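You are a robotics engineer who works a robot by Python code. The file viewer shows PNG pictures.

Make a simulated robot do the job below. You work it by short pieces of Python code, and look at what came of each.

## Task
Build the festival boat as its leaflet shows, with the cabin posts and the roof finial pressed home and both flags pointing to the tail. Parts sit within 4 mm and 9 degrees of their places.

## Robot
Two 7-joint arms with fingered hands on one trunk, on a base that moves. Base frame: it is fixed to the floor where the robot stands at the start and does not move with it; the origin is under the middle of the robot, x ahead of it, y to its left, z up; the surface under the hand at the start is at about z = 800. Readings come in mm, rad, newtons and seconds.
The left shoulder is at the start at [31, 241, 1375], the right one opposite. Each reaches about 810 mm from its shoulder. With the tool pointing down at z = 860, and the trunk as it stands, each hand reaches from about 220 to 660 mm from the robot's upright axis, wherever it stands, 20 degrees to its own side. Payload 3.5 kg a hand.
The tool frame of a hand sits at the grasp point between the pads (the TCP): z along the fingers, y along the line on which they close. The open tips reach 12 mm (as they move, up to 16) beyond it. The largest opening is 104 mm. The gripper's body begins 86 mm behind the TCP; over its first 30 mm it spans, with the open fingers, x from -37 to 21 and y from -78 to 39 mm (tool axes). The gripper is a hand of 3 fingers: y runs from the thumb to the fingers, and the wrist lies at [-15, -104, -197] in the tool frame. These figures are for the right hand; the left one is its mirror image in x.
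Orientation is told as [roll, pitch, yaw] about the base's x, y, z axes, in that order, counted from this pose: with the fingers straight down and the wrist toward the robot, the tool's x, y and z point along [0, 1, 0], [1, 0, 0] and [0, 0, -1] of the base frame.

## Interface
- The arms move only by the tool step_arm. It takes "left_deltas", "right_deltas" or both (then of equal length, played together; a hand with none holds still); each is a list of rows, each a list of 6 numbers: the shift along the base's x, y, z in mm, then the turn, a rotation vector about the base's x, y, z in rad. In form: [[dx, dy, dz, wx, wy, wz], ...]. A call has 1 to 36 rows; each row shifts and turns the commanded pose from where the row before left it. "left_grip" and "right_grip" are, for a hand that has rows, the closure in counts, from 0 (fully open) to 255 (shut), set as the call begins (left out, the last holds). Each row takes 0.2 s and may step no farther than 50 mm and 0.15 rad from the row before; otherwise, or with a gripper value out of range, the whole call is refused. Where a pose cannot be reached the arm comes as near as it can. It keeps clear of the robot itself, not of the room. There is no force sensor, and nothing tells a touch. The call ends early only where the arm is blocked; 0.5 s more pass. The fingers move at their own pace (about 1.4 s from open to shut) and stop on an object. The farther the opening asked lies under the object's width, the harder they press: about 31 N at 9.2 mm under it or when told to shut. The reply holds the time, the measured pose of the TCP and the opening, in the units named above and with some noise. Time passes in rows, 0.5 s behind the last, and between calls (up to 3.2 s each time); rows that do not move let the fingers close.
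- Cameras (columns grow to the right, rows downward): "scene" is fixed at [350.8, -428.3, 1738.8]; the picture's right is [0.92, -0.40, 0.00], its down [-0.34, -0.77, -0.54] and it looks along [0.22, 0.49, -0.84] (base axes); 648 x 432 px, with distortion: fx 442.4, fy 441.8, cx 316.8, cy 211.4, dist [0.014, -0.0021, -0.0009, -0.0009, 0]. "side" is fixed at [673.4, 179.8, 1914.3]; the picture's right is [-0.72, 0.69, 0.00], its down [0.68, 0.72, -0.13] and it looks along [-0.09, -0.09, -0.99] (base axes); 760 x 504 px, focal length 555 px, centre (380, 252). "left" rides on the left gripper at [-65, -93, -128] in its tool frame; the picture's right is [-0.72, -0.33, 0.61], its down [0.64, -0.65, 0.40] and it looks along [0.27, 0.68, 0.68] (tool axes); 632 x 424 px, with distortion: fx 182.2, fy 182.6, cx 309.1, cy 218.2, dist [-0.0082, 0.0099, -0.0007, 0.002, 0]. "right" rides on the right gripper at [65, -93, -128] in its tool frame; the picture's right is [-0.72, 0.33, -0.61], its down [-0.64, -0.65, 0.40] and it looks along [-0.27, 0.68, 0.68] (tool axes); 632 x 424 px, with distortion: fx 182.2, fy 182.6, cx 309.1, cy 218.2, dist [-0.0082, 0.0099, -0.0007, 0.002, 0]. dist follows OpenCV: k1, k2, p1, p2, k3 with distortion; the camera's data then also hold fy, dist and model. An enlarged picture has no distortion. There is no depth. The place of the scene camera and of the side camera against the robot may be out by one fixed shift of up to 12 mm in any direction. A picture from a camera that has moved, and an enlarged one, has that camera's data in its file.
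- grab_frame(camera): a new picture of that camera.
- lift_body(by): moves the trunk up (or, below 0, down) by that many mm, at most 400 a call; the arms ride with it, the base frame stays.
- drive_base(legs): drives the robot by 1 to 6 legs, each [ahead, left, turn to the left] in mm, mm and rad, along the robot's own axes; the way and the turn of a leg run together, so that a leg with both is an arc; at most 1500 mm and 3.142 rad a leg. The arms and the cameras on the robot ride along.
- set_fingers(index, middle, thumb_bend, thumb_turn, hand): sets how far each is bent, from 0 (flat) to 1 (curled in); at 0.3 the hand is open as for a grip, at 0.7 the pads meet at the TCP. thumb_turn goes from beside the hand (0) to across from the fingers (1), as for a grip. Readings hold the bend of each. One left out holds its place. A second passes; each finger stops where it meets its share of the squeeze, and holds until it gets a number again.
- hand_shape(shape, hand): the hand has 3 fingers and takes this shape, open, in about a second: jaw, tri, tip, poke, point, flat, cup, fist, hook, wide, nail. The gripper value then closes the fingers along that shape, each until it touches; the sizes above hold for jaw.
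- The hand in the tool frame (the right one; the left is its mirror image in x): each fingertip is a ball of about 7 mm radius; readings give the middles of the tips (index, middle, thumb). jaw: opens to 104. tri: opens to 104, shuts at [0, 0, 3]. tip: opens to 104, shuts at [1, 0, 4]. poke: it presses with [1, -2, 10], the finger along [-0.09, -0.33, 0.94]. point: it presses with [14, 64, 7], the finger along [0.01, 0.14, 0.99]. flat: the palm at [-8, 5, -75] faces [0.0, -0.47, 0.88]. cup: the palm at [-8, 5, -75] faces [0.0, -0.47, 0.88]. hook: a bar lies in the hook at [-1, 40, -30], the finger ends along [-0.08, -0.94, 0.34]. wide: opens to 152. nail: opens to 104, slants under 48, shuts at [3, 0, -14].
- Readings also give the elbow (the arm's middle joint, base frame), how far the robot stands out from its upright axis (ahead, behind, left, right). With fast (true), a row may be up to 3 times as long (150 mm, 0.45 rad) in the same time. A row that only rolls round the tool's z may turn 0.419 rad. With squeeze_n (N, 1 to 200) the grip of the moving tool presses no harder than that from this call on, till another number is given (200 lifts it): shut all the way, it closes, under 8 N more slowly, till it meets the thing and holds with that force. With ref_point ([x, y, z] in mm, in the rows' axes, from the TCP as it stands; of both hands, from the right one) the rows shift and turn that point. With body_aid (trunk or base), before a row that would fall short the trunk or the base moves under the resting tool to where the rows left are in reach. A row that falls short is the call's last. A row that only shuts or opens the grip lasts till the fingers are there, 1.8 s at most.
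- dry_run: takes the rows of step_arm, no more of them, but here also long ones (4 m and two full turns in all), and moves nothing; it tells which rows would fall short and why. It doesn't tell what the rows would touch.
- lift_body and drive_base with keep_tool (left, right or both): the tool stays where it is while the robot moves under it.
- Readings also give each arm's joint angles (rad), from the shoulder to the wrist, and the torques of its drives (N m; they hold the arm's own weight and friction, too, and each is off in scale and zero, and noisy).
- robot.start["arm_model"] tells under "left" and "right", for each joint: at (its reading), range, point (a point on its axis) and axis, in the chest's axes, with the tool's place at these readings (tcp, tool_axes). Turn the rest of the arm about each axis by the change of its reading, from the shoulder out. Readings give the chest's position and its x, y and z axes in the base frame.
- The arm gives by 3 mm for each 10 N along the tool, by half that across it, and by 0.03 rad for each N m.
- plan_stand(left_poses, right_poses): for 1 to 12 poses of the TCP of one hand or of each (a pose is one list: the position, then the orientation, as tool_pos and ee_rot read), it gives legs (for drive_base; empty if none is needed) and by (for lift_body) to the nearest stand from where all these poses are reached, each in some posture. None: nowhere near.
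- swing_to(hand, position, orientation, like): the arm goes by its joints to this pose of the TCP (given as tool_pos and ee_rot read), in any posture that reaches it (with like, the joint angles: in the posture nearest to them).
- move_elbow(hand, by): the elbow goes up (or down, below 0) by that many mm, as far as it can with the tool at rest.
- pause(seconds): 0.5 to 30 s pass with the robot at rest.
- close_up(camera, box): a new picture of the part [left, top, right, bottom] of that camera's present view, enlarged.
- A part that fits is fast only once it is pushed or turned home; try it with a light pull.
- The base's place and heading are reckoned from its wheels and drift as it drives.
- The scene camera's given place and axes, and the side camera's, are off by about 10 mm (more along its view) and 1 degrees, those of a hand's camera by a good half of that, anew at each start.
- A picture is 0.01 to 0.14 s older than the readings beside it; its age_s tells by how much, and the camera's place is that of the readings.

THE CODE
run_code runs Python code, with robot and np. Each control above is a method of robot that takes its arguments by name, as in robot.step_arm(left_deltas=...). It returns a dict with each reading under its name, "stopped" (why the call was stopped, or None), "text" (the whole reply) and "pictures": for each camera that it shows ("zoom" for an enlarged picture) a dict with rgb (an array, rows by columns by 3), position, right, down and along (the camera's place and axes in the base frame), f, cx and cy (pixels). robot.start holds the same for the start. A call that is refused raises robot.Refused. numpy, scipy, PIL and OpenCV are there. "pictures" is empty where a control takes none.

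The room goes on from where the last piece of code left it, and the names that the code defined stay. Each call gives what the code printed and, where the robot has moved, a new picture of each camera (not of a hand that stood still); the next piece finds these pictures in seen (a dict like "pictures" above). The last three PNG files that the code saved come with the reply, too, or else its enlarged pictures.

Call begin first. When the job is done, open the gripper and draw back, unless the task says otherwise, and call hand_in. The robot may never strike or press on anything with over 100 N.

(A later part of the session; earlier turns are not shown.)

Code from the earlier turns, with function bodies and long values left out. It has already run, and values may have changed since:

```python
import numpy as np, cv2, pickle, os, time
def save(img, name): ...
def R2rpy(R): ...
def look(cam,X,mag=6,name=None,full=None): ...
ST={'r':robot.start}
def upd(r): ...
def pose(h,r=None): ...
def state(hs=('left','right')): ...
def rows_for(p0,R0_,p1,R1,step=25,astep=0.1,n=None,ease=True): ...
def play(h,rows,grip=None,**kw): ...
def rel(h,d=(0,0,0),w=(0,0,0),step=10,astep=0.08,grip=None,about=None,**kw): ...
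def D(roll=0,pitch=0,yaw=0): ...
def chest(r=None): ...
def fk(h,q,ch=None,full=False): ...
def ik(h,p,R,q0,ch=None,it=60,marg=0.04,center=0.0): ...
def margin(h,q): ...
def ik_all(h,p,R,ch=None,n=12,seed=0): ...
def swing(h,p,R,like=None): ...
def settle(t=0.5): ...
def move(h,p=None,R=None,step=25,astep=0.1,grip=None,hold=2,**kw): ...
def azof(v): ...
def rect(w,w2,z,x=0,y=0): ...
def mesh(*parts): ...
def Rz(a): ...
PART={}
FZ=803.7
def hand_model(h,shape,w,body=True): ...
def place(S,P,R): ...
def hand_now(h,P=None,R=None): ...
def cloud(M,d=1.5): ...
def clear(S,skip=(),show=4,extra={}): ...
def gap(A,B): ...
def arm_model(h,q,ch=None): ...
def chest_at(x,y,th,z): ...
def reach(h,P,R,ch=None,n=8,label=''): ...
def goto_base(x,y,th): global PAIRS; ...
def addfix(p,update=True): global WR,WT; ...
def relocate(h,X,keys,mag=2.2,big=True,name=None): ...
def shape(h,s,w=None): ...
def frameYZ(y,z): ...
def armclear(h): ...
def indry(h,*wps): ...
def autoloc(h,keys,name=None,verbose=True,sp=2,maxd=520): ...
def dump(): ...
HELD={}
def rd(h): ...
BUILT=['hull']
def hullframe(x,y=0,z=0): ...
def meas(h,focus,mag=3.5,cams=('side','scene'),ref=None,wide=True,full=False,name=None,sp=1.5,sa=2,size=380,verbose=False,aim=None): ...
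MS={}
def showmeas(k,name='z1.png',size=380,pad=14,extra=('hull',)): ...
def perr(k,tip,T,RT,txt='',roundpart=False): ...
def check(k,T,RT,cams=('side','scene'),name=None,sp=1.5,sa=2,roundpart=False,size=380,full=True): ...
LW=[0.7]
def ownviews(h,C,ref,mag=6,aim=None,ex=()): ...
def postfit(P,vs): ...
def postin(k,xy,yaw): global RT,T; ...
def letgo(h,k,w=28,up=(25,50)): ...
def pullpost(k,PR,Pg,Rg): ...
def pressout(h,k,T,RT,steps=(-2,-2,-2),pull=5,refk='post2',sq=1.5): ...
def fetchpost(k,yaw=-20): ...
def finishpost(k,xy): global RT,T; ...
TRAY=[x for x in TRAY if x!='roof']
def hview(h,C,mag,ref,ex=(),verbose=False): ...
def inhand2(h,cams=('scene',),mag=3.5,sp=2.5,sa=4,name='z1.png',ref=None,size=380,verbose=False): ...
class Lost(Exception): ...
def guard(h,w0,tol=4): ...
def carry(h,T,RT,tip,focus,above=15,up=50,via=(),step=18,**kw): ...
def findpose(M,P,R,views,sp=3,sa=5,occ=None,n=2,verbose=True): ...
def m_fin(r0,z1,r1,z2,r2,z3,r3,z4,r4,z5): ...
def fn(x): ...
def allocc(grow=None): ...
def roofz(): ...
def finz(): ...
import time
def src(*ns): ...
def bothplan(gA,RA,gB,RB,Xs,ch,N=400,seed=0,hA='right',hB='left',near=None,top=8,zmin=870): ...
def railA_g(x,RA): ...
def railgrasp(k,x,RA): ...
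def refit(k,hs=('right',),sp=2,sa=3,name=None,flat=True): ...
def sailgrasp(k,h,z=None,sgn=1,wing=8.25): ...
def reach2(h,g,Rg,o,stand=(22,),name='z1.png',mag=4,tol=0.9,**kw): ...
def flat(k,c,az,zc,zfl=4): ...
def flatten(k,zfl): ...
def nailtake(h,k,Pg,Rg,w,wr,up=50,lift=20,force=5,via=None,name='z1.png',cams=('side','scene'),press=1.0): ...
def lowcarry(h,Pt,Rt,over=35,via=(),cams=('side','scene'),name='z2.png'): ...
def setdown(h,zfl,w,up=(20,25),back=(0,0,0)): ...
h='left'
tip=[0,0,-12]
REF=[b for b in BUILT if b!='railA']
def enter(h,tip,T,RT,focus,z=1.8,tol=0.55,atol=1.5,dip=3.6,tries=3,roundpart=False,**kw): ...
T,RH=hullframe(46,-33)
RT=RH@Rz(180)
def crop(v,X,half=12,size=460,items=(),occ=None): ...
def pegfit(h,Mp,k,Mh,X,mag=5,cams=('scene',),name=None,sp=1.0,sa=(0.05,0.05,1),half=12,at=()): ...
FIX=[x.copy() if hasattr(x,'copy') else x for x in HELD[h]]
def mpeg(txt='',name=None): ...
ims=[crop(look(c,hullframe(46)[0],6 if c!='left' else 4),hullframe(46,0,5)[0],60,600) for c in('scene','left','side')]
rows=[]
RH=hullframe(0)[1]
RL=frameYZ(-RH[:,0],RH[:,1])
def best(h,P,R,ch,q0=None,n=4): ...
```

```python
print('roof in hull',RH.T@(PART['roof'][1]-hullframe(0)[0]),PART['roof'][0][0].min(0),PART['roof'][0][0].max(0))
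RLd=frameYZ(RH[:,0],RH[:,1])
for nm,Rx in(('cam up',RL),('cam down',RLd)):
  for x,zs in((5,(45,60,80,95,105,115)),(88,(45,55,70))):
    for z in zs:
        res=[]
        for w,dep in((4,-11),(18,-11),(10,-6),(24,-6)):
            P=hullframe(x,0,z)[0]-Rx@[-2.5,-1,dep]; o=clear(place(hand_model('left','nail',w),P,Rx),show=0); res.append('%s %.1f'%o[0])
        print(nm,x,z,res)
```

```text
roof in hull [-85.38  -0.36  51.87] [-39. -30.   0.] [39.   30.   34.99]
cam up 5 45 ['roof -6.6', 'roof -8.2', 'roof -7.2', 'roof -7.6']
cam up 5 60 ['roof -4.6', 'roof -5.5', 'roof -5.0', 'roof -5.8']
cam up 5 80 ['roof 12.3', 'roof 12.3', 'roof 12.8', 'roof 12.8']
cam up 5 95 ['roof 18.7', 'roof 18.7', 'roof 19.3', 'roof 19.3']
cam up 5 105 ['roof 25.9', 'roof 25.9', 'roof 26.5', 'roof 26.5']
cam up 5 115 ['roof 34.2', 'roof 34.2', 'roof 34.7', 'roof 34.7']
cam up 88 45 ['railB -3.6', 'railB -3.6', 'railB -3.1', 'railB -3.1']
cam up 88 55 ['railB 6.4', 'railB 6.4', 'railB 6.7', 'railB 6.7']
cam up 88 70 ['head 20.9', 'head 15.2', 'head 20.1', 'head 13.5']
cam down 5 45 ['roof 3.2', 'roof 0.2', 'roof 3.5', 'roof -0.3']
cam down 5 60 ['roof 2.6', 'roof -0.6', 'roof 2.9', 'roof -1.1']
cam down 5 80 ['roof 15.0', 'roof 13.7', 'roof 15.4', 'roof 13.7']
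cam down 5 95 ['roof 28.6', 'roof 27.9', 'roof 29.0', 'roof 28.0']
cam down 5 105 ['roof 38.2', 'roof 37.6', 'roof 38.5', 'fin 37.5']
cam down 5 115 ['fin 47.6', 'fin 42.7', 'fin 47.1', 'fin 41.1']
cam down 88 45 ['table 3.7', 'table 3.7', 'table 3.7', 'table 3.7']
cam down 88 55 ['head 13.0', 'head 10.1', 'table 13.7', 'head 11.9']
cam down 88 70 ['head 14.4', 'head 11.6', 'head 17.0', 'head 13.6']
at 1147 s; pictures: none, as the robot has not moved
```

```python
move('right',[620,-380,1000],D(0,0,20)); goto_base(130,-150,10); state()
p=relocate('right',[680,-150,805],TRAY,1.8,name='z1.png')
p=autoloc('left',REF+TRAY,name='z2.png'); addfix(p); dump()
s39='''
def jposes(h,q1,q0=None,n=12):
    q0=np.array(ST['r'][h+'_joint angles']) if q0 is None else np.asarray(q0); return [(q,)+fk(h,q) for q in [q0+(np.asarray(q1)-q0)*t for t in np.linspace(0,1,n+1)]]
def pathclear(h,qs,sh=None,w=None,held=None,verbose=True):
    sh=sh or ST['r'][h+'_shape']; w=ST['r'][h+'_gripper_width'] if w is None else w; held=held or HELD.get(h); skip=[held[0]] if held else []; oh='right' if h=='left' else 'left'; worst=1e9
    for q,P,R in qs:
        a=clear(place(hand_model(h,sh,w),P,R),skip=skip,show=0)[0]; am=arm_model(h,q); b=clear(am,skip=skip,show=0)[0]; c=('',999)
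        if held:
            X=cloud(PART[held[0]][0]).data[::12]; X=(X@held[2].T+held[1])@R.T+P; c=clear(np.c_[X,np.zeros(len(X))],skip=skip,show=0)[0]
        g=gap(np.vstack([am,place(hand_model(h,sh,w),P,R)]),np.vstack([arm_model(oh,ST['r'][oh+'_joint angles']),hand_now(oh)])); worst=min(worst,a[1],b[1],c[1],g)
        if verbose: print('  ',np.round(P),np.round(np.degrees(R2rpy(R))),'hand %s %.0f arm %s %.0f part %s %.0f other %.0f'%(a+b+c+(g,)))
    return worst
def follow(h,wps,step=20,astep=0.08,dry=True):
    if dry and not indry(h,*wps): return False
    p0,R_=pose(h); rows=[]
    for p,R in wps: rows+=rows_for(p0,R_,p,R,step,astep); p0,R_=np.asarray(p,float),R
    r=play(h,rows+[[0]*6]); armclear(h); return not r.get('stopped')
'''
open('tb39.py','w').write(s39); exec(s39)
for z in(1050,):
    for P in([600,120,z],[560,220,z],[520,300,z]): reach('left',P,RL)
reach('left',[620,0,1000],D(0,0,0)); reach('left',[660,0,900],D(0,0,-72))
```

```text
base [ 131.84 -145.05    9.88]
left [ 507.77  158.62 1048.36] rpy [ 0.4  -0.06 18.59] w 27.4 tri q [ 1.35  1.08 -1.17  2.41  0.91 -1.65  1.35] tips [[-9.0, 20.0, 3.1], [9.0, 20.7, 4.7], [0.4, -22.4, 3.5]]
right [ 564.33 -542.68 1000.46] rpy [ 0.06  0.11 10.46] w 30.9 nail q [ 0.84  1.97 -1.1   2.23  1.26 -0.55  0.56] tips [[2.7, 21.2, -14.2], [-9.4, -3.4, -46.6], [2.0, -24.1, -15.1]]
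base [129.5, -147.2, 0.167] chest [167.1, -147.2, 1236.9] trunk [-331.0, 423.0]
  coarse (np.float64(0.0), np.float64(0.0), np.float64(-1.5))
  fit right 663/1683
  cam corr [ 1.68 -2.24  0.13  0.15  0.24  0.18] sd [0.57 0.32 0.68 0.06 0.06 0.05]
  drift yaw 0.49 shift at hands [5.72 4.41 0.45] n 1 last res [0.   0.   0.47]
  fit left 843/1833
  cam corr [ 1.71  0.09  0.58  0.08  0.03 -0.32] sd [0.34 0.4  0.23 0.05 0.06 0.02]
  drift yaw 0.33 shift at hands [3.92 4.1  0.49] n 2 last res [-0.06  0.2  -0.6 ]
 left marg 0.27 [ 0.3  -0.13 -0.62  1.76 -1.57 -1.6   2.72] elbow [237.  55. 948.] n 2
 left marg 0.40 [ 0.11  0.   -0.38  2.04  1.68  1.37 -0.48] elbow [180.  90. 934.] n 2
 left marg 0.32 [-0.02  0.11 -0.15  2.19  1.86  1.21 -0.51] elbow [134. 121. 934.] n 2
 left marg 0.58 [ 1.51  0.53 -1.5   1.93  0.82 -1.39  1.27] elbow [ 394.  267. 1192.] n 3
 left marg 0.79 [ 1.2   0.39 -1.21  1.19  1.56 -1.08 -0.82] elbow [ 392.  228. 1113.] n 3
at 1152 s; pictures: scene, right, left, side, z1.png, z2.png
```

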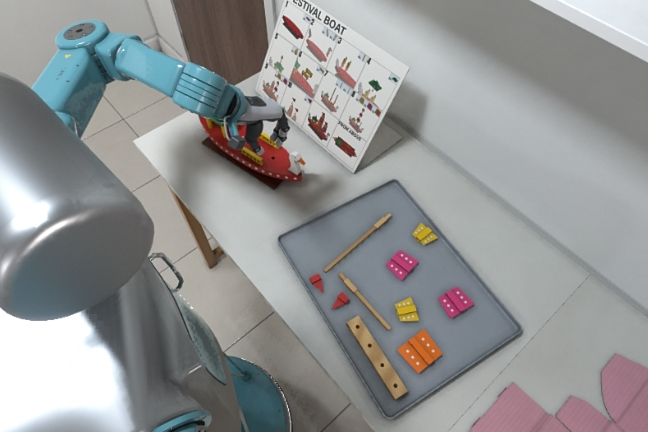

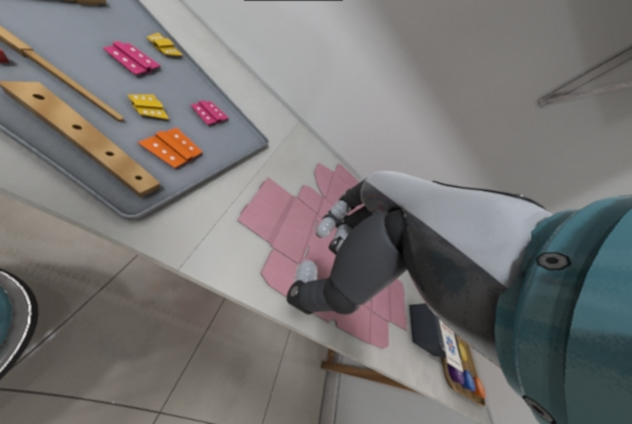

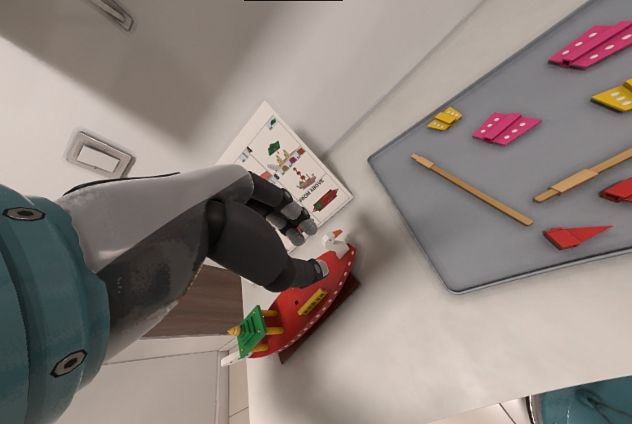

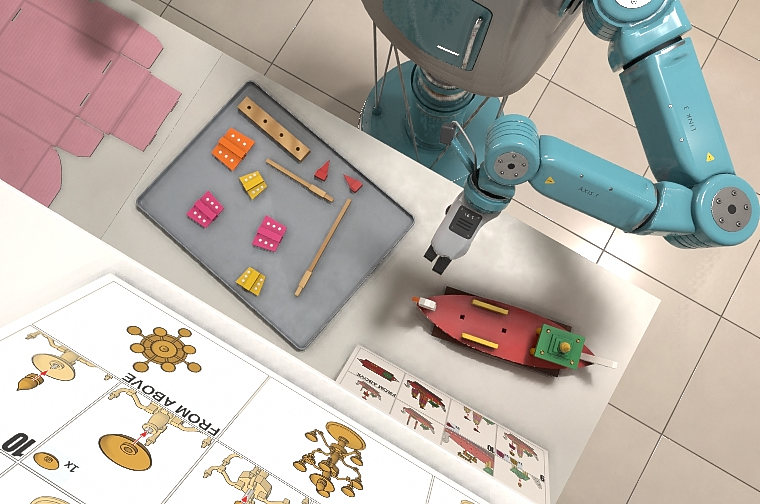

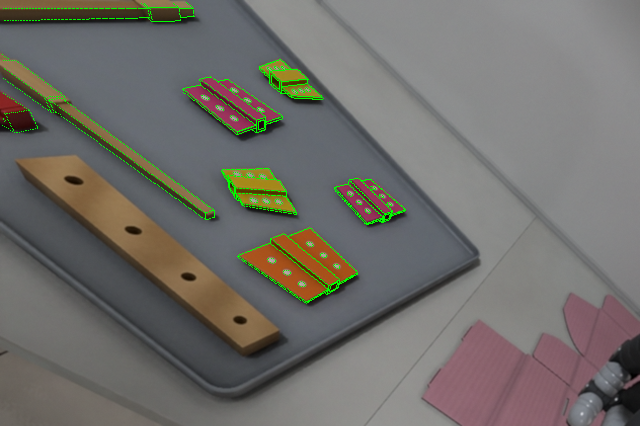

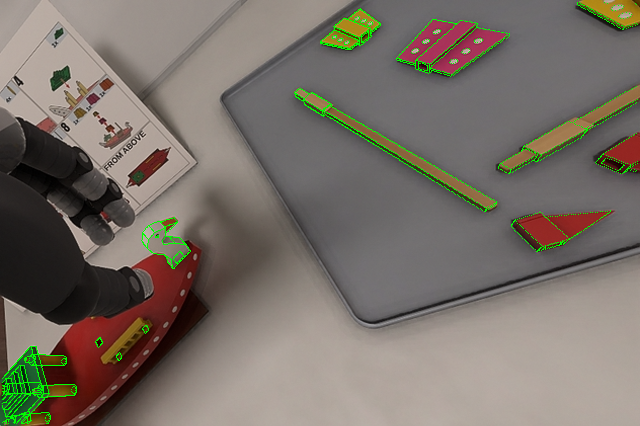

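```python
h='left'; shape(h,'nail',18)
W1=(np.array([600.,30,1010]),D(0,0,0)); W2=(np.array([545.,260,1050]),RL)
q1,e=ik(h,*W1,[1.2,0.45,-1.2,1.9,0.8,-1.4,1.1],center=0.1); q2,e2=ik(h,*W2,[0.05,0.05,-0.3,2.1,1.75,1.3,-0.5],center=0.3); print(q1,e,q2,e2)
vm=['mastL',np.array([85.,0,-11]),np.stack([[0,-1,0],[0,0,-1],[-1,0,0]],1)*[-1,1,1]]; print(np.linalg.det(vm[2]))
qs=jposes(h,q2,q1,10); print(pathclear(h,qs,held=vm))
print(indry(h,W1,*[(P,R) for q,P,R in qs[1:]]))
```

```text
[ 1.39  0.63 -1.34  2.05  0.8  -1.48  1.18] 0.003812825975328545 [ 0.06  0.06 -0.28  2.11  1.77  1.3  -0.5 ] 8.469371441684829e-11
1.0
   [ 600.   30. 1010.] [-0.  0.  0.] hand head 191 arm fin 215 part head 120 other 351
   [ 579.  -64. 1014.] [-15.  -3. -18.] hand flagB 204 arm fin 199 part head 179 other 312
   [ 554. -141. 1048.] [-30. -13. -29.] hand flagA 230 arm fin 190 part mastS 191 other 288
   [ 537. -188. 1107.] [-44. -29. -31.] hand rack 271 arm roof 180 part rack 232 other 279
   [ 535. -198. 1176.] [-62. -44. -21.] hand head 260 arm roof 180 part rack 293 other 280
   [ 550. -168. 1239.] [-90. -52.   7.] hand head 247 arm table 153 part rack 356 other 290
   [ 576. -103. 1277.] [-117.  -46.   41.] hand head 236 arm table 133 part PB 393 other 307
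   [ 603.  -11. 1277.] [-127.  -32.   65.] hand head 227 arm table 125 part leaf 315 other 332
   [ 615.   91. 1235.] [-123.  -17.   83.] hand head 213 arm table 131 part leaf 236 other 351
   [ 599.  187. 1154.] [-110.   -5.  100.] hand head 173 arm table 142 part head 131 other 351
   [ 545.  260. 1050.] [-90.   0. 118.] hand head 121 arm table 146 part head 57 other 351
56.82633793988458
True
at 1155 s; pictures: scene, left, side
```

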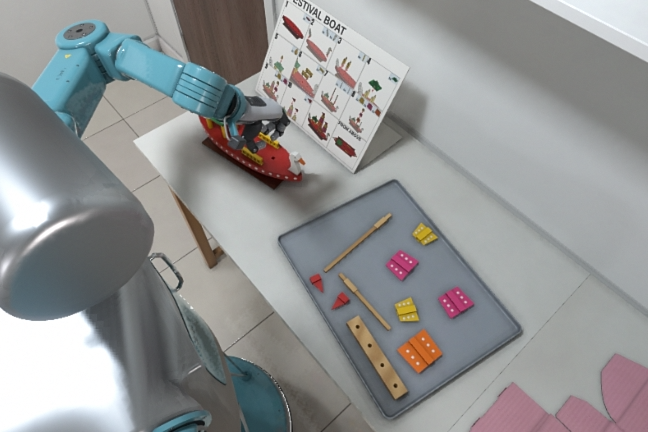

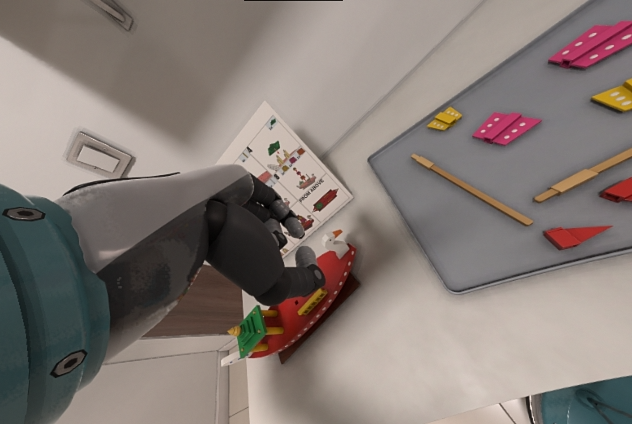

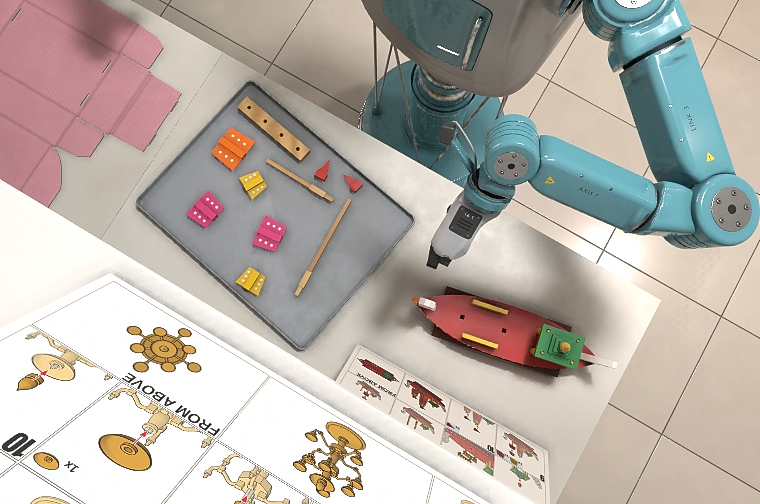

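```python
W0=(np.array([640.,-10,900]),D(0,0,-70)); q0,e=ik(h,*W0,[1.2,0.39,-1.21,1.19,1.56,-1.08,-0.82],center=0.1); print(q0,e)
W3=(np.array([600.,130,1000]),RL); q3,e=ik(h,*W3,q2,center=0.2); print(q3,e)
qs=jposes(h,q3,q0,8); print(pathclear(h,qs,held=vm))
zs=np.linspace(900,1000,9); out=[]; q=q0
for (qq,P,R),z in zip(qs,zs):
    P=np.r_[P[:2],max(z,860+103*abs(R[2,0]))]; q,e=ik(h,P,R,qq,center=0.1); out.append((q,P,R)); print(q,'%.1f'%e,'%.2f'%margin(h,q))
print(pathclear(h,out,held=vm))
```

```text
[ 1.16  0.44 -1.2   1.35  1.48 -1.06 -0.67] 0.00025296545931565155
[ 0.23 -0.13 -0.57  1.64  1.54  1.53 -0.25] 1.4308321123185373e-05
   [640. -10. 900.] [ -0.   0. -70.] hand table 107 arm head 141 part flagB 89 other 351
   [665. -96. 925.] [ -1. -20. -63.] hand PB 115 arm head 134 part PB 112 other 351
   [ 687. -152.  973.] [ -8. -40. -49.] hand PB 143 arm head 136 part PB 149 other 349
   [ 707. -169. 1028.] [-29. -55. -22.] hand head 167 arm head 148 part YB 186 other 351
   [ 724. -146. 1075.] [-65. -57.  21.] hand flagB 154 arm table 139 part YB 206 other 346
   [ 729.  -89. 1099.] [-90. -45.  56.] hand flagB 138 arm table 126 part YB 209 other 346
   [ 715.  -12. 1091.] [-98. -28.  79.] hand flagB 129 arm table 121 part leaf 190 other 351
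   [ 673.   67. 1055.] [-97. -12.  97.] hand flagB 125 arm table 119 part head 129 other 349
   [ 600.  130. 1000.] [-90.   0. 118.] hand head 84 arm table 118 part head 56 other 343
55.89265757695687
[ 1.15  0.43 -1.18  1.35  1.46 -1.08 -0.68] 0.0 0.83
[ 1.    0.34 -1.08  1.36  1.47 -0.75 -0.66] 0.0 0.75
[ 0.82  0.22 -0.95  1.29  1.63 -0.45 -0.87] 0.0 0.62
[ 0.53 -0.07 -0.49  1.17  1.88 -0.48 -1.43] 0.0 0.33
[ 0.78  0.13 -1.24  1.03  1.05  0.67  0.21] 0.0 0.53
[ 0.64  0.05 -1.05  1.    1.15  0.9   0.2 ] 0.0 0.45
[ 0.5   0.01 -0.87  1.13  1.32  1.08  0.11] 0.0 0.41
[ 0.36 -0.03 -0.71  1.38  1.49  1.28 -0.06] 0.0 0.37
[ 0.23 -0.13 -0.57  1.64  1.54  1.53 -0.25] 0.0 0.27
   [640. -10. 900.] [ -0.   0. -70.] hand table 107 arm head 140 part flagB 89 other 351
   [665. -96. 912.] [ -1. -20. -63.] hand PB 103 arm head 126 part PB 99 other 351
   [ 687. -152.  925.] [ -8. -40. -49.] hand PB 96 arm head 121 part PB 101 other 351
   [ 707. -169.  938.] [-29. -55. -22.] hand flagB 95 arm rim 91 part YB 97 other 349
   [ 724. -146.  950.] [-65. -57.  21.] hand flagB 35 arm flagB 42 part YB 81 other 351
   [729. -89. 962.] [-90. -45.  56.] hand flagB 4 arm flagB 14 part YB 78 other 351
   [715. -12. 975.] [-98. -28.  79.] hand flagB 14 arm flagB 23 part table 82 other 351
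   [673.  67. 988.] [-97. -12.  97.] hand flagB 59 arm flagB 63 part rim 73 other 350
   [ 600.  130. 1000.] [-90.   0. 118.] hand head 84 arm table 118 part head 56 other 343
3.8144611457451774
at 1155 s; pictures: none, as the robot has not moved
```

```python
TURN=[(P,R) for q,P,R in qs]
print(follow(h,[(np.array([600.,60,980]),D(0,0,-25)),TURN[0]],step=25,astep=0.1))
print(follow(h,TURN[1:],step=25,astep=0.1)); state(h)
Pm=hullframe(5,0,85)[0]-RL@[-2.5,-1,-11]
print(indry(h,(Pm+[0,0,120],RL),(Pm,RL)), indry(h,(hullframe(88,0,200)[0],RL),(hullframe(88,0,62)[0],RL)), indry(h,(hullframe(5,0,260)[0],RL)))
```

```text
arm left head 143, railB 202 q [ 1.24  0.45 -1.32  1.33  1.57 -0.99 -0.68] marg 0.86
True
  arm left table 115, rim 122 q [ 0.32 -0.02 -0.69  1.64  1.67  1.67 -0.25] marg 0.34
True
left [ 602.21  130.11 1001.49] rpy [-90.18   0.17 117.84] w 17.6 nail q [ 0.32 -0.02 -0.69  1.64  1.67  1.67 -0.25] tips [[-2.3, 17.2, -13.1], [9.6, -3.5, -46.6], [-2.0, -17.7, -14.8]]
base [129.5, -147.3, 0.167] chest [167.1, -147.3, 1236.7] trunk [-331.0, 423.0]
True True True
at 1168 s; pictures: scene, left, side
```

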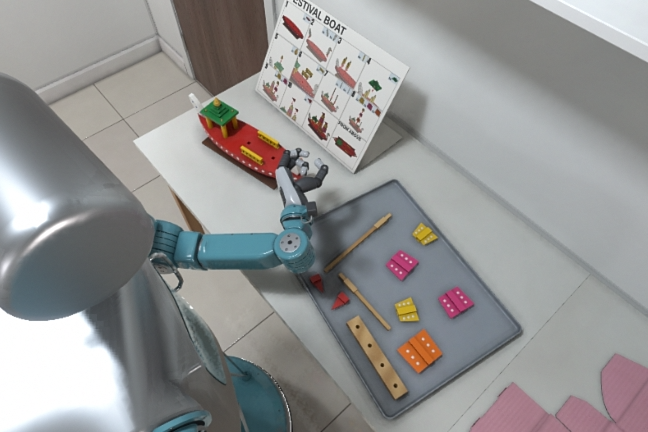

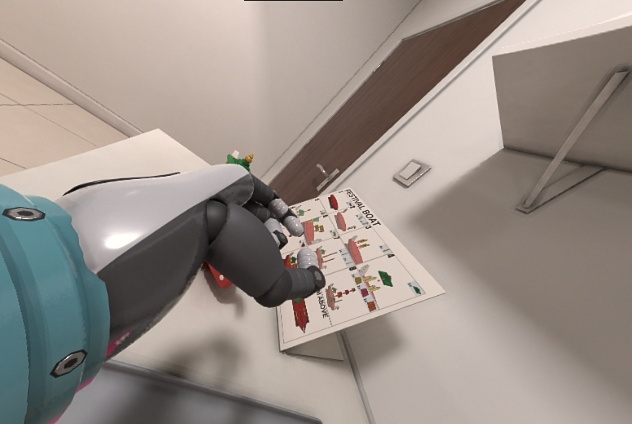

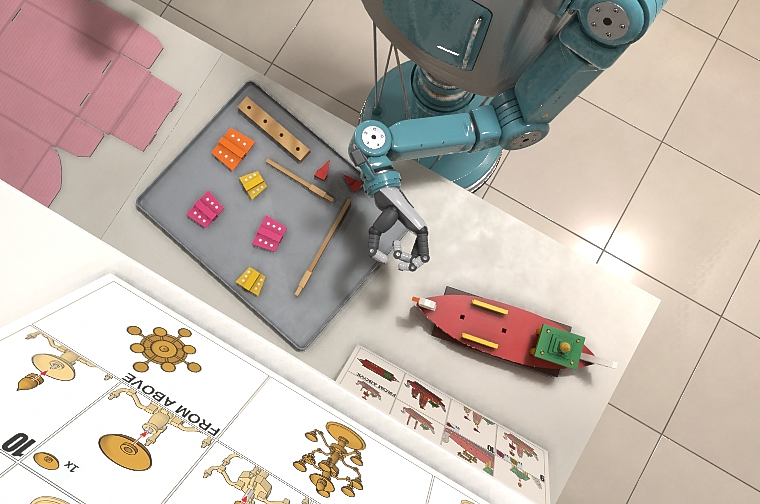

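```python
print(np.degrees(R2rpy(RLd)))
for st in[None,(147,-120,-11,1236),(100,-100,5,1236),(60,-100,0,1236),(100,-50,-10,1236),(130,-200,10,1236),(130,-150,10,1150)]:
    ch=chest() if st is None else chest_at(*st); out=[]
    for x,z in((5,78),(5,240),(88,62),(88,180)):
        m,q=best('left',hullframe(x,0,z)[0],RLd,ch); out.append('%.2f'%m)
    print(st,out)
for x,z in((5,78),(5,240),(88,62),(88,180)):
    qs_=reach('left',hullframe(x,0,z)[0],RLd,n=10); print([np.round(q,2) for q in qs_ or []])
for yaw in(-90,-62,-30): reach('left',[640,-10,805],D(0,0,yaw))
```

```text
[ 89.99  -0.   -62.07]
None ['0.75', '0.34', '0.69', '0.33']
(147, -120, -11, 1236) ['0.45', '0.17', '0.50', '0.12']
(100, -100, 5, 1236) ['0.63', '0.21', '0.62', '0.26']
(60, -100, 0, 1236) ['0.68', '0.26', '0.67', '0.31']
(100, -50, -10, 1236) ['0.46', '-1.00', '0.45', '0.06']
(130, -200, 10, 1236) ['0.91', '0.51', '0.81', '0.47']
(130, -150, 10, 1150) ['0.44', '0.19', '0.36', '0.10']
 left marg 0.75 [-0.37  1.21 -0.27  1.76  1.02  0.64 -1.59] elbow [  73.  365. 1122.] n 5
[array([-0.37,  1.21, -0.27,  1.76,  1.02,  0.64, -1.59]), array([-0.35,  0.56,  0.33,  1.76, -0.74,  0.51, -0.23]), array([-0.27,  0.38,  0.46,  1.76, -1.08,  0.67, -0.  ]), array([-0.44,  0.99, -0.01,  1.76,  0.57,  0.47, -1.27]), array([-0.37,  0.61,  0.29,  1.76,  2.53, -0.48,  2.82])]
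 left marg 0.34 [-0.79  1.04  0.67  2.18  0.04  0.11 -0.47] elbow [  10.  344. 1131.] n 6
[array([-0.79,  1.04,  0.67,  2.18,  0.04,  0.11, -0.47]), array([-0.13,  0.4 ,  0.71,  2.18,  1.51, -0.87, -2.3 ]), array([-0.69,  0.96,  0.64,  2.18, -0.75,  0.15,  0.28]), array([-0.83,  1.06,  0.68,  2.18,  0.34,  0.12, -0.76]), array([ 2.37,  2.12, -2.48,  2.18, -0.16,  0.11, -0.28]), array([ 2.52,  0.7 ,  2.52,  2.18,  1.91,  1.57, -1.57])]
 left marg 0.69 [-0.23  0.86 -0.24  1.82  0.82  0.32 -1.67] elbow [  71.  310. 1036.] n 5
[array([-0.23,  0.86, -0.24,  1.82,  0.82,  0.32, -1.67]), array([-0.26,  0.77, -0.13,  1.82,  0.45,  0.26, -1.36]), array([-0.26,  0.51,  0.09,  1.82, -0.72,  0.3 , -0.35]), array([-0.23,  0.32,  0.24,  1.82, -1.17,  0.47, -0.03]), array([-0.26,  0.54,  0.07,  1.82,  2.5 , -0.29,  2.72])]
 left marg 0.33 [-0.35  0.84  0.15  2.18  0.52 -0.07 -1.27] elbow [  49.  309. 1045.] n 6
[array([-0.35,  0.84,  0.15,  2.18,  0.52, -0.07, -1.27]), array([-0.33,  0.77,  0.19,  2.18,  1.06, -0.13, -1.85]), array([-0.36,  0.88,  0.14,  2.18, -0.  , -0.06, -0.73]), array([-0.37,  0.92,  0.12,  2.18, -0.57, -0.08, -0.14]), array([ 1.04,  1.52, -1.68,  2.18, -1.31, -0.73,  0.94]), array([-0.36,  0.9 ,  0.12,  2.18,  2.73,  0.07,  2.84])]
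 left marg 0.62 [ 1.3   0.22 -1.73  0.79 -0.96  0.96  1.66] elbow [ 416.  180. 1120.] n 3
 left marg 0.81 [ 1.16  0.41 -1.5   1.2   1.56 -0.71 -0.64] elbow [ 381.  230. 1094.] n 3
 left marg 0.84 [ 1.25  0.45 -1.73  1.45  0.79 -0.63  0.67] elbow [ 383.  244. 1113.] n 2
at 1168 s; pictures: none, as the robot has not moved
```

```python
print(follow(h,TURN[-2::-1],step=30,astep=0.12))
print(follow(h,[(np.array([560.,120,1020]),D(0,0,-62)),(np.array([470.,250,1060]),D(45,0,-62))],step=25,astep=0.1))
s40='''
def pinch(h,P,R,z,sgn,zc):
    "nail grasp across the part's x at height z; sgn=1: camera toward the part's top; zc: height of the tips' centres"
    yaw=azof(R[:,2])+(-90 if h=='right' else 90)*sgn; Rg=D(0,0,yaw); c=P+R@np.array([0,0,z]); c[2]=zc
    return c-Rg@[2.5 if h=='right' else -2.2,-0.6,-14],Rg
def laid(k,c,az,z):
    "pose of part k lying as it does now, with its point z over c and its top toward az"
    M,P,R=PART[k]; Q=Rz(az-azof(R[:,2])); C=P+R@np.array([0,0,z]); return np.r_[c[:2],C[2]]+Q@(P-C),Q@R
def hclear(h,w,Pg,Rg,k): return min(v for n,v in clear(place(hand_model(h,'nail',w),Pg,Rg),skip=[k],show=0) if n!='table')
def marg(h,P,R):
    q,e=ik(h,P,R,[1.2,0.45,-1.4,1.6,1.0,-1.1,0.6],it=50,center=0.3); return margin(h,q) if e<2 else -1
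def spots(k,z,zc,w,cs,azs,top=6,zl=None):
    M,P,R=PART[k]; X=cloud(M).data[::10]; out=[]; sg=[]
    for s in(1,-1):
        Pg,Rg=pinch('right',P,R,z,s,zc); m=marg('right',Pg,Rg); c=hclear('right',w,Pg,Rg,k); print('  right pick',s,'yaw %.0f marg %.2f clear %.1f'%(azof(Rg[:,1]),m,c))
        if m>0.1: sg.append(s)
    for c in cs:
        for az in azs:
            P2,R2=laid(k,np.array(c,float),az,z); Y=X@R2.T+P2; c0=min(v for n,v in clear(np.c_[Y,0*Y[:,0]],skip=[k],show=0) if n!='table')
            if c0<7: continue
            Pl,Rl=pinch('left',P2,R2,z if zl is None else zl,-1,zc); c1=hclear('left',w,Pl,Rl,k)
            if c1<7: continue
            ml=marg('left',Pl,Rl)
            for s in sg:
                Pr,Rr=pinch('right',P2,R2,z,s,zc); c2=hclear('right',w,Pr,Rr,k); mr=marg('right',Pr,Rr) if c2>7 else -1
                if min(ml,mr)>0.1: out.append((min(c0/25,c1/25,c2/25,ml,mr),c,az,s,round(c0),round(c1),round(c2),round(ml,2),round(mr,2)))
    out.sort(key=lambda x:-x[0])
    for o in out[:top]: print('  ',o[1:])
    return out
'''
open('tb40.py','w').write(s40); exec(s40)
t=time.time(); o=spots('mastL',83,FZ+7,18,[(x,y) for x in(600,620,640,660) for y in(-40,-20,0,20)],(30,50,70,90,110,125)); print(time.time()-t)
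```

```text
arm left head 159, leaf 215 q [ 1.9   0.19 -2.57  1.34  0.09  0.43  1.59] marg -0.00
True
  arm left fin 288, roof 302 q [ 2.34  1.91 -2.25  2.46 -1.88  0.75  2.29] marg 0.05
True
  right pick 1 yaw 108 marg -1.00 clear 34.7
  right pick -1 yaw -72 marg -1.00 clear 25.7
9.441917419433594
at 1179 s; pictures: scene, left, side
```

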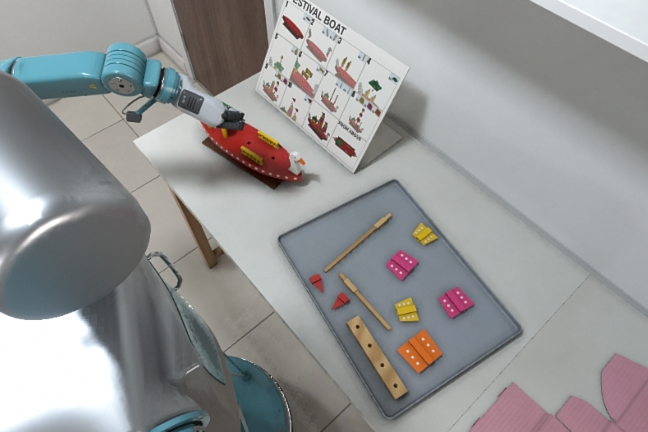

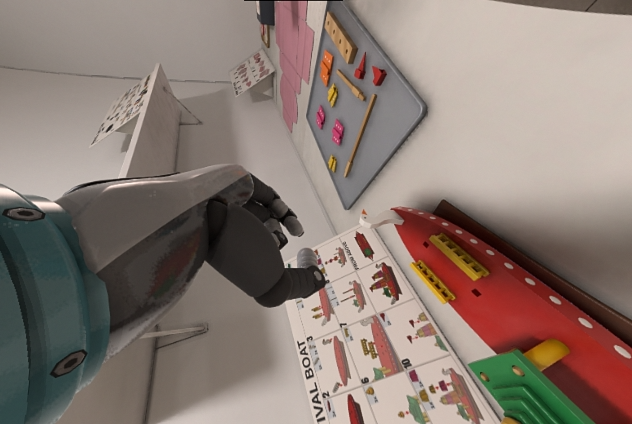

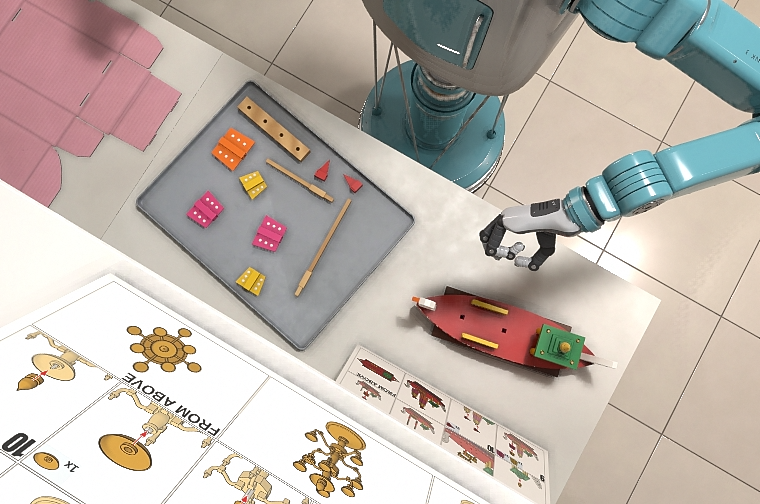

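```python
def margc(h,P,R,ch):
    return max([margin(h,q) if e<2 else -1 for q,e in [ik(h,np.asarray(P,float),R,q0,ch,it=50,center=0.3) for q0 in([1.2,0.45,-1.4,1.6,1.0,-1.1,0.6],[-0.2,1.0,-0.2,1.9,0.8,0.4,-1.4])]])
ZG={'mastL':83,'mastS':60,'O':45,'PA':25,'PB':25,'YA':20,'YB':20}
for st in[(130,-120,25,1236),(140,-120,22,1236),(145,-130,20,1236),(145,-130,25,1200),(140,-100,25,1236)]:
    ch=chest_at(*st); out=['%.2f'%margc('left',hullframe(x,0,z)[0],RLd,ch) for x,z in((5,78),(5,240),(88,62),(88,180))]
    out+=['| Lspot']+['%.2f'%margc('left',[600,20,805],D(0,0,y),ch) for y in(-60,-20,20)]
    out+=['| Rspot']+['%.2f'%margc('right',[600,20,805],D(0,0,y),ch) for y in(-40,-20,20,120)]
    for k,z in ZG.items():
        M,P,R=PART[k]; out+=['|'+k]+['%.0f:%.2f'%(azof(g[1][:,1]),margc('right',*g,ch)) for g in[pinch('right',P,R,z,s,815) for s in(1,-1)]]
    print(st,' '.join(out))
```

```text
(130, -120, 25, 1236) 0.82 0.41 0.81 0.46 | Lspot 0.46 0.54 0.39 | Rspot 0.11 0.24 0.63 0.81 |mastL 108:0.83 -72:0.17 |mastS -165:0.40 15:0.44 |O -169:0.32 11:0.51 |PA 8:0.98 -172:-1.00 |PB 22:0.90 -158:-1.00 |YA 78:0.93 -102:0.34 |YB 105:-1.00 -75:-1.00
(140, -120, 22, 1236) 0.75 0.34 0.74 0.39 | Lspot 0.58 0.63 0.48 | Rspot 0.12 0.23 0.63 0.74 |mastL 108:0.76 -72:0.18 |mastS -165:0.41 15:0.45 |O -169:0.32 11:0.51 |PA 8:0.99 -172:-1.00 |PB 22:0.92 -158:-1.00 |YA 78:0.93 -102:0.34 |YB 105:-1.00 -75:-1.00
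(145, -130, 20, 1236) 0.75 0.34 0.72 0.37 | Lspot 0.67 0.71 0.55 | Rspot 0.15 0.25 0.64 0.66 |mastL 108:0.68 -72:-1.00 |mastS -165:0.42 15:0.48 |O -169:0.33 11:0.51 |PA 8:1.01 -172:-1.00 |PB 22:0.96 -158:-1.00 |YA 78:0.94 -102:0.33 |YB 105:-1.00 -75:-1.00
(145, -130, 25, 1200) 0.65 0.31 0.63 0.32 | Lspot 0.60 0.64 0.48 | Rspot 0.15 0.19 0.50 0.87 |mastL 108:0.92 -72:0.13 |mastS -165:0.38 15:0.28 |O -169:0.32 11:0.33 |PA 8:0.78 -172:-1.00 |PB 22:0.72 -158:-1.00 |YA 78:0.72 -102:0.31 |YB 105:-1.00 -75:-1.00
(140, -100, 25, 1236) 0.74 0.33 0.75 0.40 | Lspot 0.46 0.52 0.36 | Rspot 0.06 0.25 0.61 0.89 |mastL 108:0.92 -72:0.13 |mastS -165:0.40 15:0.38 |O -169:0.34 11:0.48 |PA 8:0.93 -172:-1.00 |PB 22:0.83 -158:-1.00 |YA 78:0.88 -102:0.34 |YB 105:-1.00 -75:-1.00
at 1179 s; pictures: none, as the robot has not moved
```

```python
upd(robot.move_elbow(hand='left',by=-250)); armclear('left')
move('right',[620,-400,1000],D(0,0,20)); goto_base(140,-120,22); state()
move('right',[640,-170,960],D(0,0,30)); settle()
p=relocate('right',[660,-100,805],TRAY,1.8,name='z1.png')
move('left',[450,230,1040],D(45,0,-62)); settle(); armclear('left')
p=autoloc('left',REF+TRAY,name='z2.png'); addfix(p); dump()
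o=spots('mastL',83,FZ+7,18,[(x,y) for x in(600,620,640,660) for y in(-40,-20,0,20)],(30,50,70,90,110,125))
```

```text
arm left fin 287, table 299 q [ 2.87  2.18 -2.56  2.46 -1.88  1.1   2.13] marg 0.01
base [ 138.65 -126.22   21.58]
left [ 390.43  337.21 1060.79] rpy [ 45.32   0.06 -50.27] w 17.6 nail q [ 2.86  2.18 -2.56  2.46 -1.88  1.1   2.13] tips [[-2.3, 17.2, -13.1], [9.6, -3.5, -46.6], [-2.0, -17.7, -14.8]]
right [ 666.17 -268.73 1000.39] rpy [ 0.11  0.23 31.49] w 30.9 nail q [ 0.89  1.43 -0.89  2.24  1.03 -1.04  0.72] tips [[2.7, 21.2, -14.2], [-9.4, -3.4, -46.6], [2.0, -24.1, -15.1]]
base [135.1, -128.0, 0.371] chest [171.4, -116.3, 1240.6] trunk [-335.0, 419.0]
move off by [-2.07 -3.09 -0.51] deg 0.2
  coarse (np.float64(0.0), np.float64(0.0), np.float64(-1.5))
  fit right 813/1619
  cam corr [ 0.04 -0.85  0.83  0.11  0.1  -0.06] sd [0.55 0.72 0.34 0.12 0.11 0.05]
  drift yaw 0.26 shift at hands [3.55 5.31 0.52] n 1 last res [ 0.    0.   -0.62]
  arm left fin 295, roof 304 q [ 2.25  1.38 -2.42  2.51 -2.46  0.5   3.  ] marg -0.00
  fit left 410/1381
  cam corr [-2.17  0.75  1.24 -0.13  0.27  0.09] sd [0.54 0.44 0.4  0.05 0.06 0.05]
  drift yaw 0.36 shift at hands [1.6  5.25 0.56] n 2 last res [ 0.86 -0.6  -0.69]
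  right pick 1 yaw 108 marg 0.71 clear 34.7
  right pick -1 yaw -72 marg 0.04 clear 25.7
   ((620, -40), 90, 1, 18, 18, 13, np.float64(0.4), np.float64(0.47))
   ((660, -20), 70, 1, 12, 26, 30, np.float64(0.39), np.float64(0.37))
   ((640, -40), 90, 1, 20, 27, 24, np.float64(0.35), np.float64(0.51))
   ((660, -40), 70, 1, 27, 10, 14, np.float64(0.34), np.float64(0.36))
   ((640, -20), 70, 1, 10, 31, 39, np.float64(0.46), np.float64(0.32))
   ((640, -40), 70, 1, 8, 16, 22, np.float64(0.41), np.float64(0.31))
at 1190 s; pictures: scene, right, left, side, z1.png, z2.png
```

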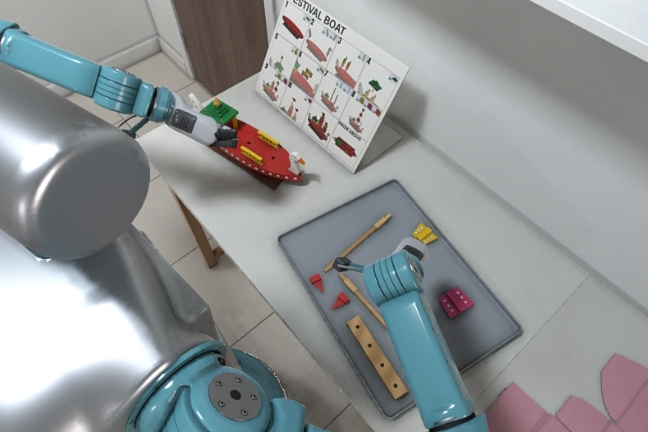

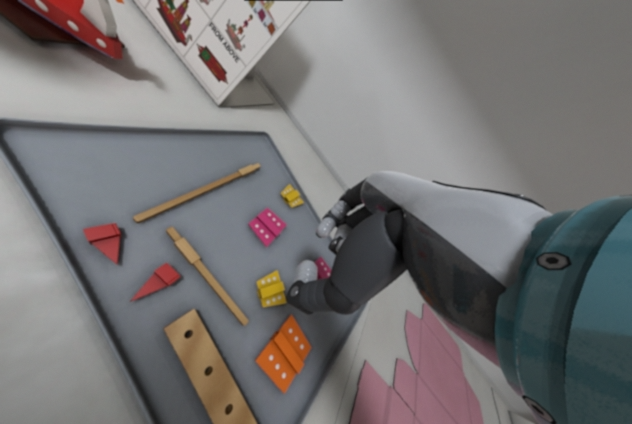

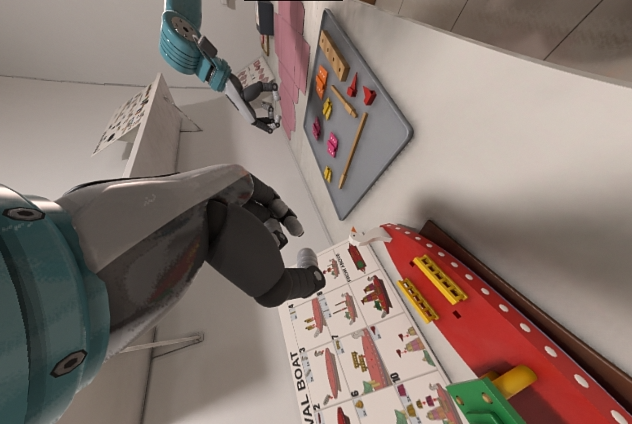

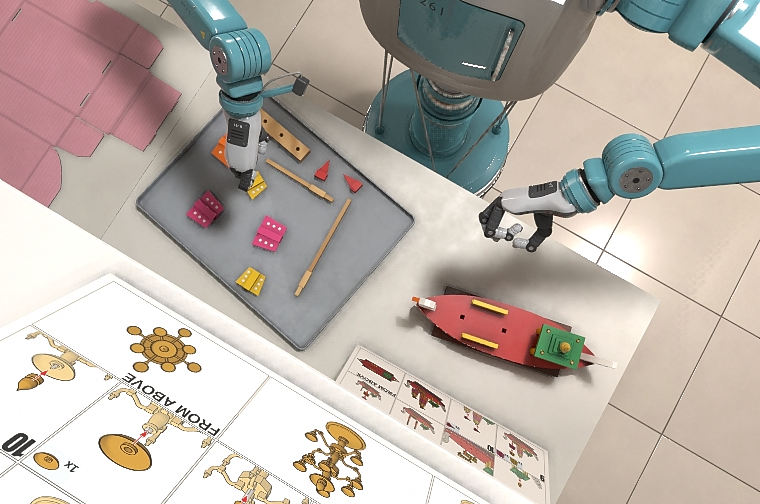

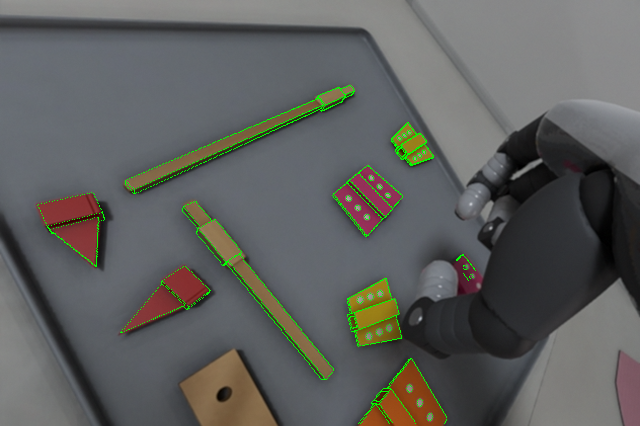

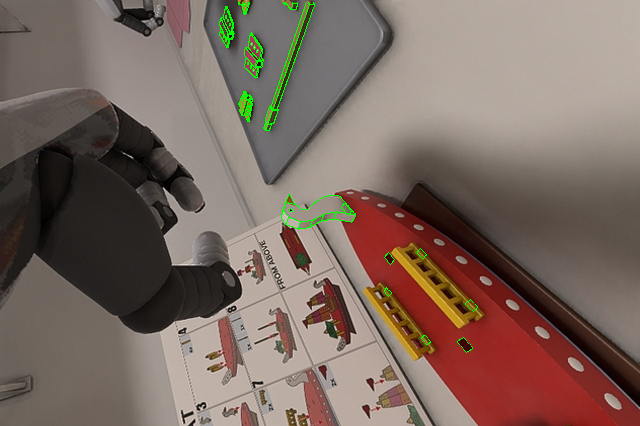

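```python
h='left'
for P,R in(([400,330,1120],D(45,0,-50)),([470,200,1100],D(20,0,-40))):
    for q0 in([0.3,1.0,-0.6,2.1,0.8,-0.2,-1.2],[1.0,1.0,-1.0,2.1,0.5,-1.0,0.3]):
        q,e=ik(h,np.array(P,float),R,q0,center=0.2); print(P,q,'%.1f'%e,'%.2f'%margin(h,q))
        if e<2: print(pathclear(h,jposes(h,q,n=6)))
```

```text
[400, 330, 1120] [-0.22  1.21  0.66  2.46  1.38 -1.08 -0.81] 0.0 0.05
   [ 449.  229. 1041.] [ 45.  -0. -62.] hand head 172 arm fin 295 part  999 other 304
   [ 456.  132. 1096.] [ 50. -14. -83.] hand head 221 arm fin 305 part  999 other 227
   [ 480.  103. 1196.] [ 68. -30. -92.] hand head 284 arm fin 314 part  999 other 237
   [ 511.  166. 1265.] [ 80. -41. -82.] hand head 301 arm fin 320 part  999 other 315
   [ 518.  267. 1251.] [ 70. -40. -55.] hand fin 288 arm fin 325 part  999 other 351
   [ 478.  331. 1180.] [ 56. -21. -39.] hand fin 230 arm fin 336 part  999 other 351
   [ 400.  330. 1120.] [ 45.  -0. -50.] hand fin 209 arm fin 357 part  999 other 351
172.37335547232536
[400, 330, 1120] [ 1.06  1.83 -0.9   2.46  1.44 -0.55 -0.69] 0.0 0.05
   [ 449.  229. 1041.] [ 45.  -0. -62.] hand head 172 arm fin 295 part  999 other 304
   [ 437.  177. 1063.] [ 43. -11. -74.] hand head 209 arm fin 297 part  999 other 266
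   [ 448.  167. 1121.] [ 51. -23. -78.] hand head 238 arm fin 301 part  999 other 269
   [ 466.  212. 1169.] [ 59. -30. -71.] hand head 266 arm fin 308 part  999 other 316
   [ 468.  282. 1178.] [ 60. -27. -56.] hand fin 241 arm fin 321 part  999 other 351
   [ 443.  331. 1151.] [ 54. -15. -46.] hand fin 214 arm fin 337 part  999 other 351
   [ 400.  330. 1120.] [ 45.   0. -50.] hand fin 209 arm fin 357 part  999 other 351
172.37335547232536
[470, 200, 1100] [ 1.19  0.98 -0.8   2.34  1.23 -1.4   0.02] 0.0 0.17
   [ 449.  229. 1041.] [ 45.  -0. -62.] hand head 172 arm fin 295 part  999 other 304
   [ 459.  135. 1095.] [ 46. -16. -80.] hand head 219 arm fin 303 part  999 other 228
   [ 491.   95. 1192.] [ 59. -36. -87.] hand head 277 arm fin 314 part  999 other 231
   [ 538.  129. 1261.] [ 65. -50. -77.] hand head 306 arm fin 324 part  999 other 297
   [ 570.  194. 1248.] [ 49. -50. -44.] hand head 298 arm fin 324 part  999 other 300
   [ 551.  223. 1170.] [ 33. -27. -27.] hand head 245 arm fin 315 part  999 other 313
   [ 470.  200. 1100.] [ 20.  -0. -40.] hand head 206 arm fin 300 part  999 other 281
172.37335547232536
[470, 200, 1100] [ 1.43  1.07 -1.08  2.34  1.27 -1.25  0.07] 0.0 0.17
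   [ 449.  229. 1041.] [ 45.  -0. -62.] hand head 172 arm fin 295 part  999 other 304
   [ 456.  143. 1088.] [ 44. -15. -78.] hand head 215 arm fin 301 part  999 other 235
   [ 486.  107. 1174.] [ 54. -34. -83.] hand head 264 arm fin 310 part  999 other 233
   [ 532.  137. 1238.] [ 59. -47. -73.] hand head 297 arm fin 322 part  999 other 289
   [ 562.  195. 1231.] [ 46. -46. -45.] hand head 284 arm fin 329 part  999 other 313
   [ 545.  223. 1163.] [ 33. -26. -29.] hand head 241 arm fin 330 part  999 other 322
   [ 470.  200. 1100.] [ 20.  -0. -40.] hand head 206 arm fin 324 part  999 other 281
172.37335547232536
at 1190 s; pictures: none, as the robot has not moved
```

```python
swing('left',np.array([410.,330,1120]),D(45,0,-50),like=[1.06,1.83,-0.9,2.44,1.44,-0.55,-0.69]); armclear('left')
PART['hull']=[mesh(rect(8.6,8.6,0,88),rect(8.6,8.6,0,5)),*PART['hull'][1:]] if False else PART['hull']
h='right'; LW[0]=0.7; M,P,R=PART['mastL']; print(R)
Pg,Rg=pinch(h,P,R,80,1,FZ+7); print(Pg,np.degrees(R2rpy(Rg)))
o=nailtake(h,'mastL',Pg,Rg,18,(1.5,8),up=60,via=[(np.array([650.,-80,900]),D(0,0,80))],lift=18)
```

```text
arm left fin 351, roof 367 q [ 1.04  1.77 -0.89  2.44  1.39 -0.58 -0.65] marg 0.07
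[[ 0.31 -0.01 -0.95]
 [-0.95 -0.01 -0.31]
 [-0.    1.   -0.01]]
[663.28  -3.33 796.7 ] [  0.     0.   108.29]
  clear table 3.4, mastL 4.3, PB 34.1, rim 47.6
  arm right PB 189, YA 198 q [ 1.1   0.4  -1.15  1.15  1.56 -1.1  -1.01] marg 0.80
  drift yaw 0.36 shift at hands [1.67 5.43 0.56] n 3 last res [-0.01  0.11  0.04]
    err [  0.97   0.2  -21.46] deg [ 0.35 -0.03  0.21]
    err [-0.4  -0.32 -3.49] deg [ 0.3  -0.09  0.28]
  arm right PB 132, YB 148 q [ 1.04  0.33 -1.17  0.97  1.58 -1.03 -1.15] marg 0.73
  right w 7.4 [[4.3, 8.1, -14.5], [-8.6, -3.3, -49.3], [2.9, -12.6, -16.0]]
  right w 4.3 [[4.3, 7.3, -13.4], [-7.9, -2.6, -56.9], [2.9, -12.6, -16.0]]
  search 0.61 [ 0.04 -1.59  0.75 -4.73 -2.3   1.25]
  fit right 135/166, side 85/230, scene 189/206
  moved [-0.01 -0.02  0.03  0.02  0.03  0.01] sd [0.26 0.16 0.24 0.96 0.46 0.11]
  in hand [-76.82  -1.28 -14.88] change [ 0.68 -0.68 -1.15] [ 5.16 -0.12 -1.51] tool-read [-1.08  1.29  0.04]
[[-0.03  0.01  1.  ]
 [-1.    0.09 -0.03]
 [-0.09 -1.    0.01]]
at 1208 s; pictures: scene, right, left, side, z1.png
```

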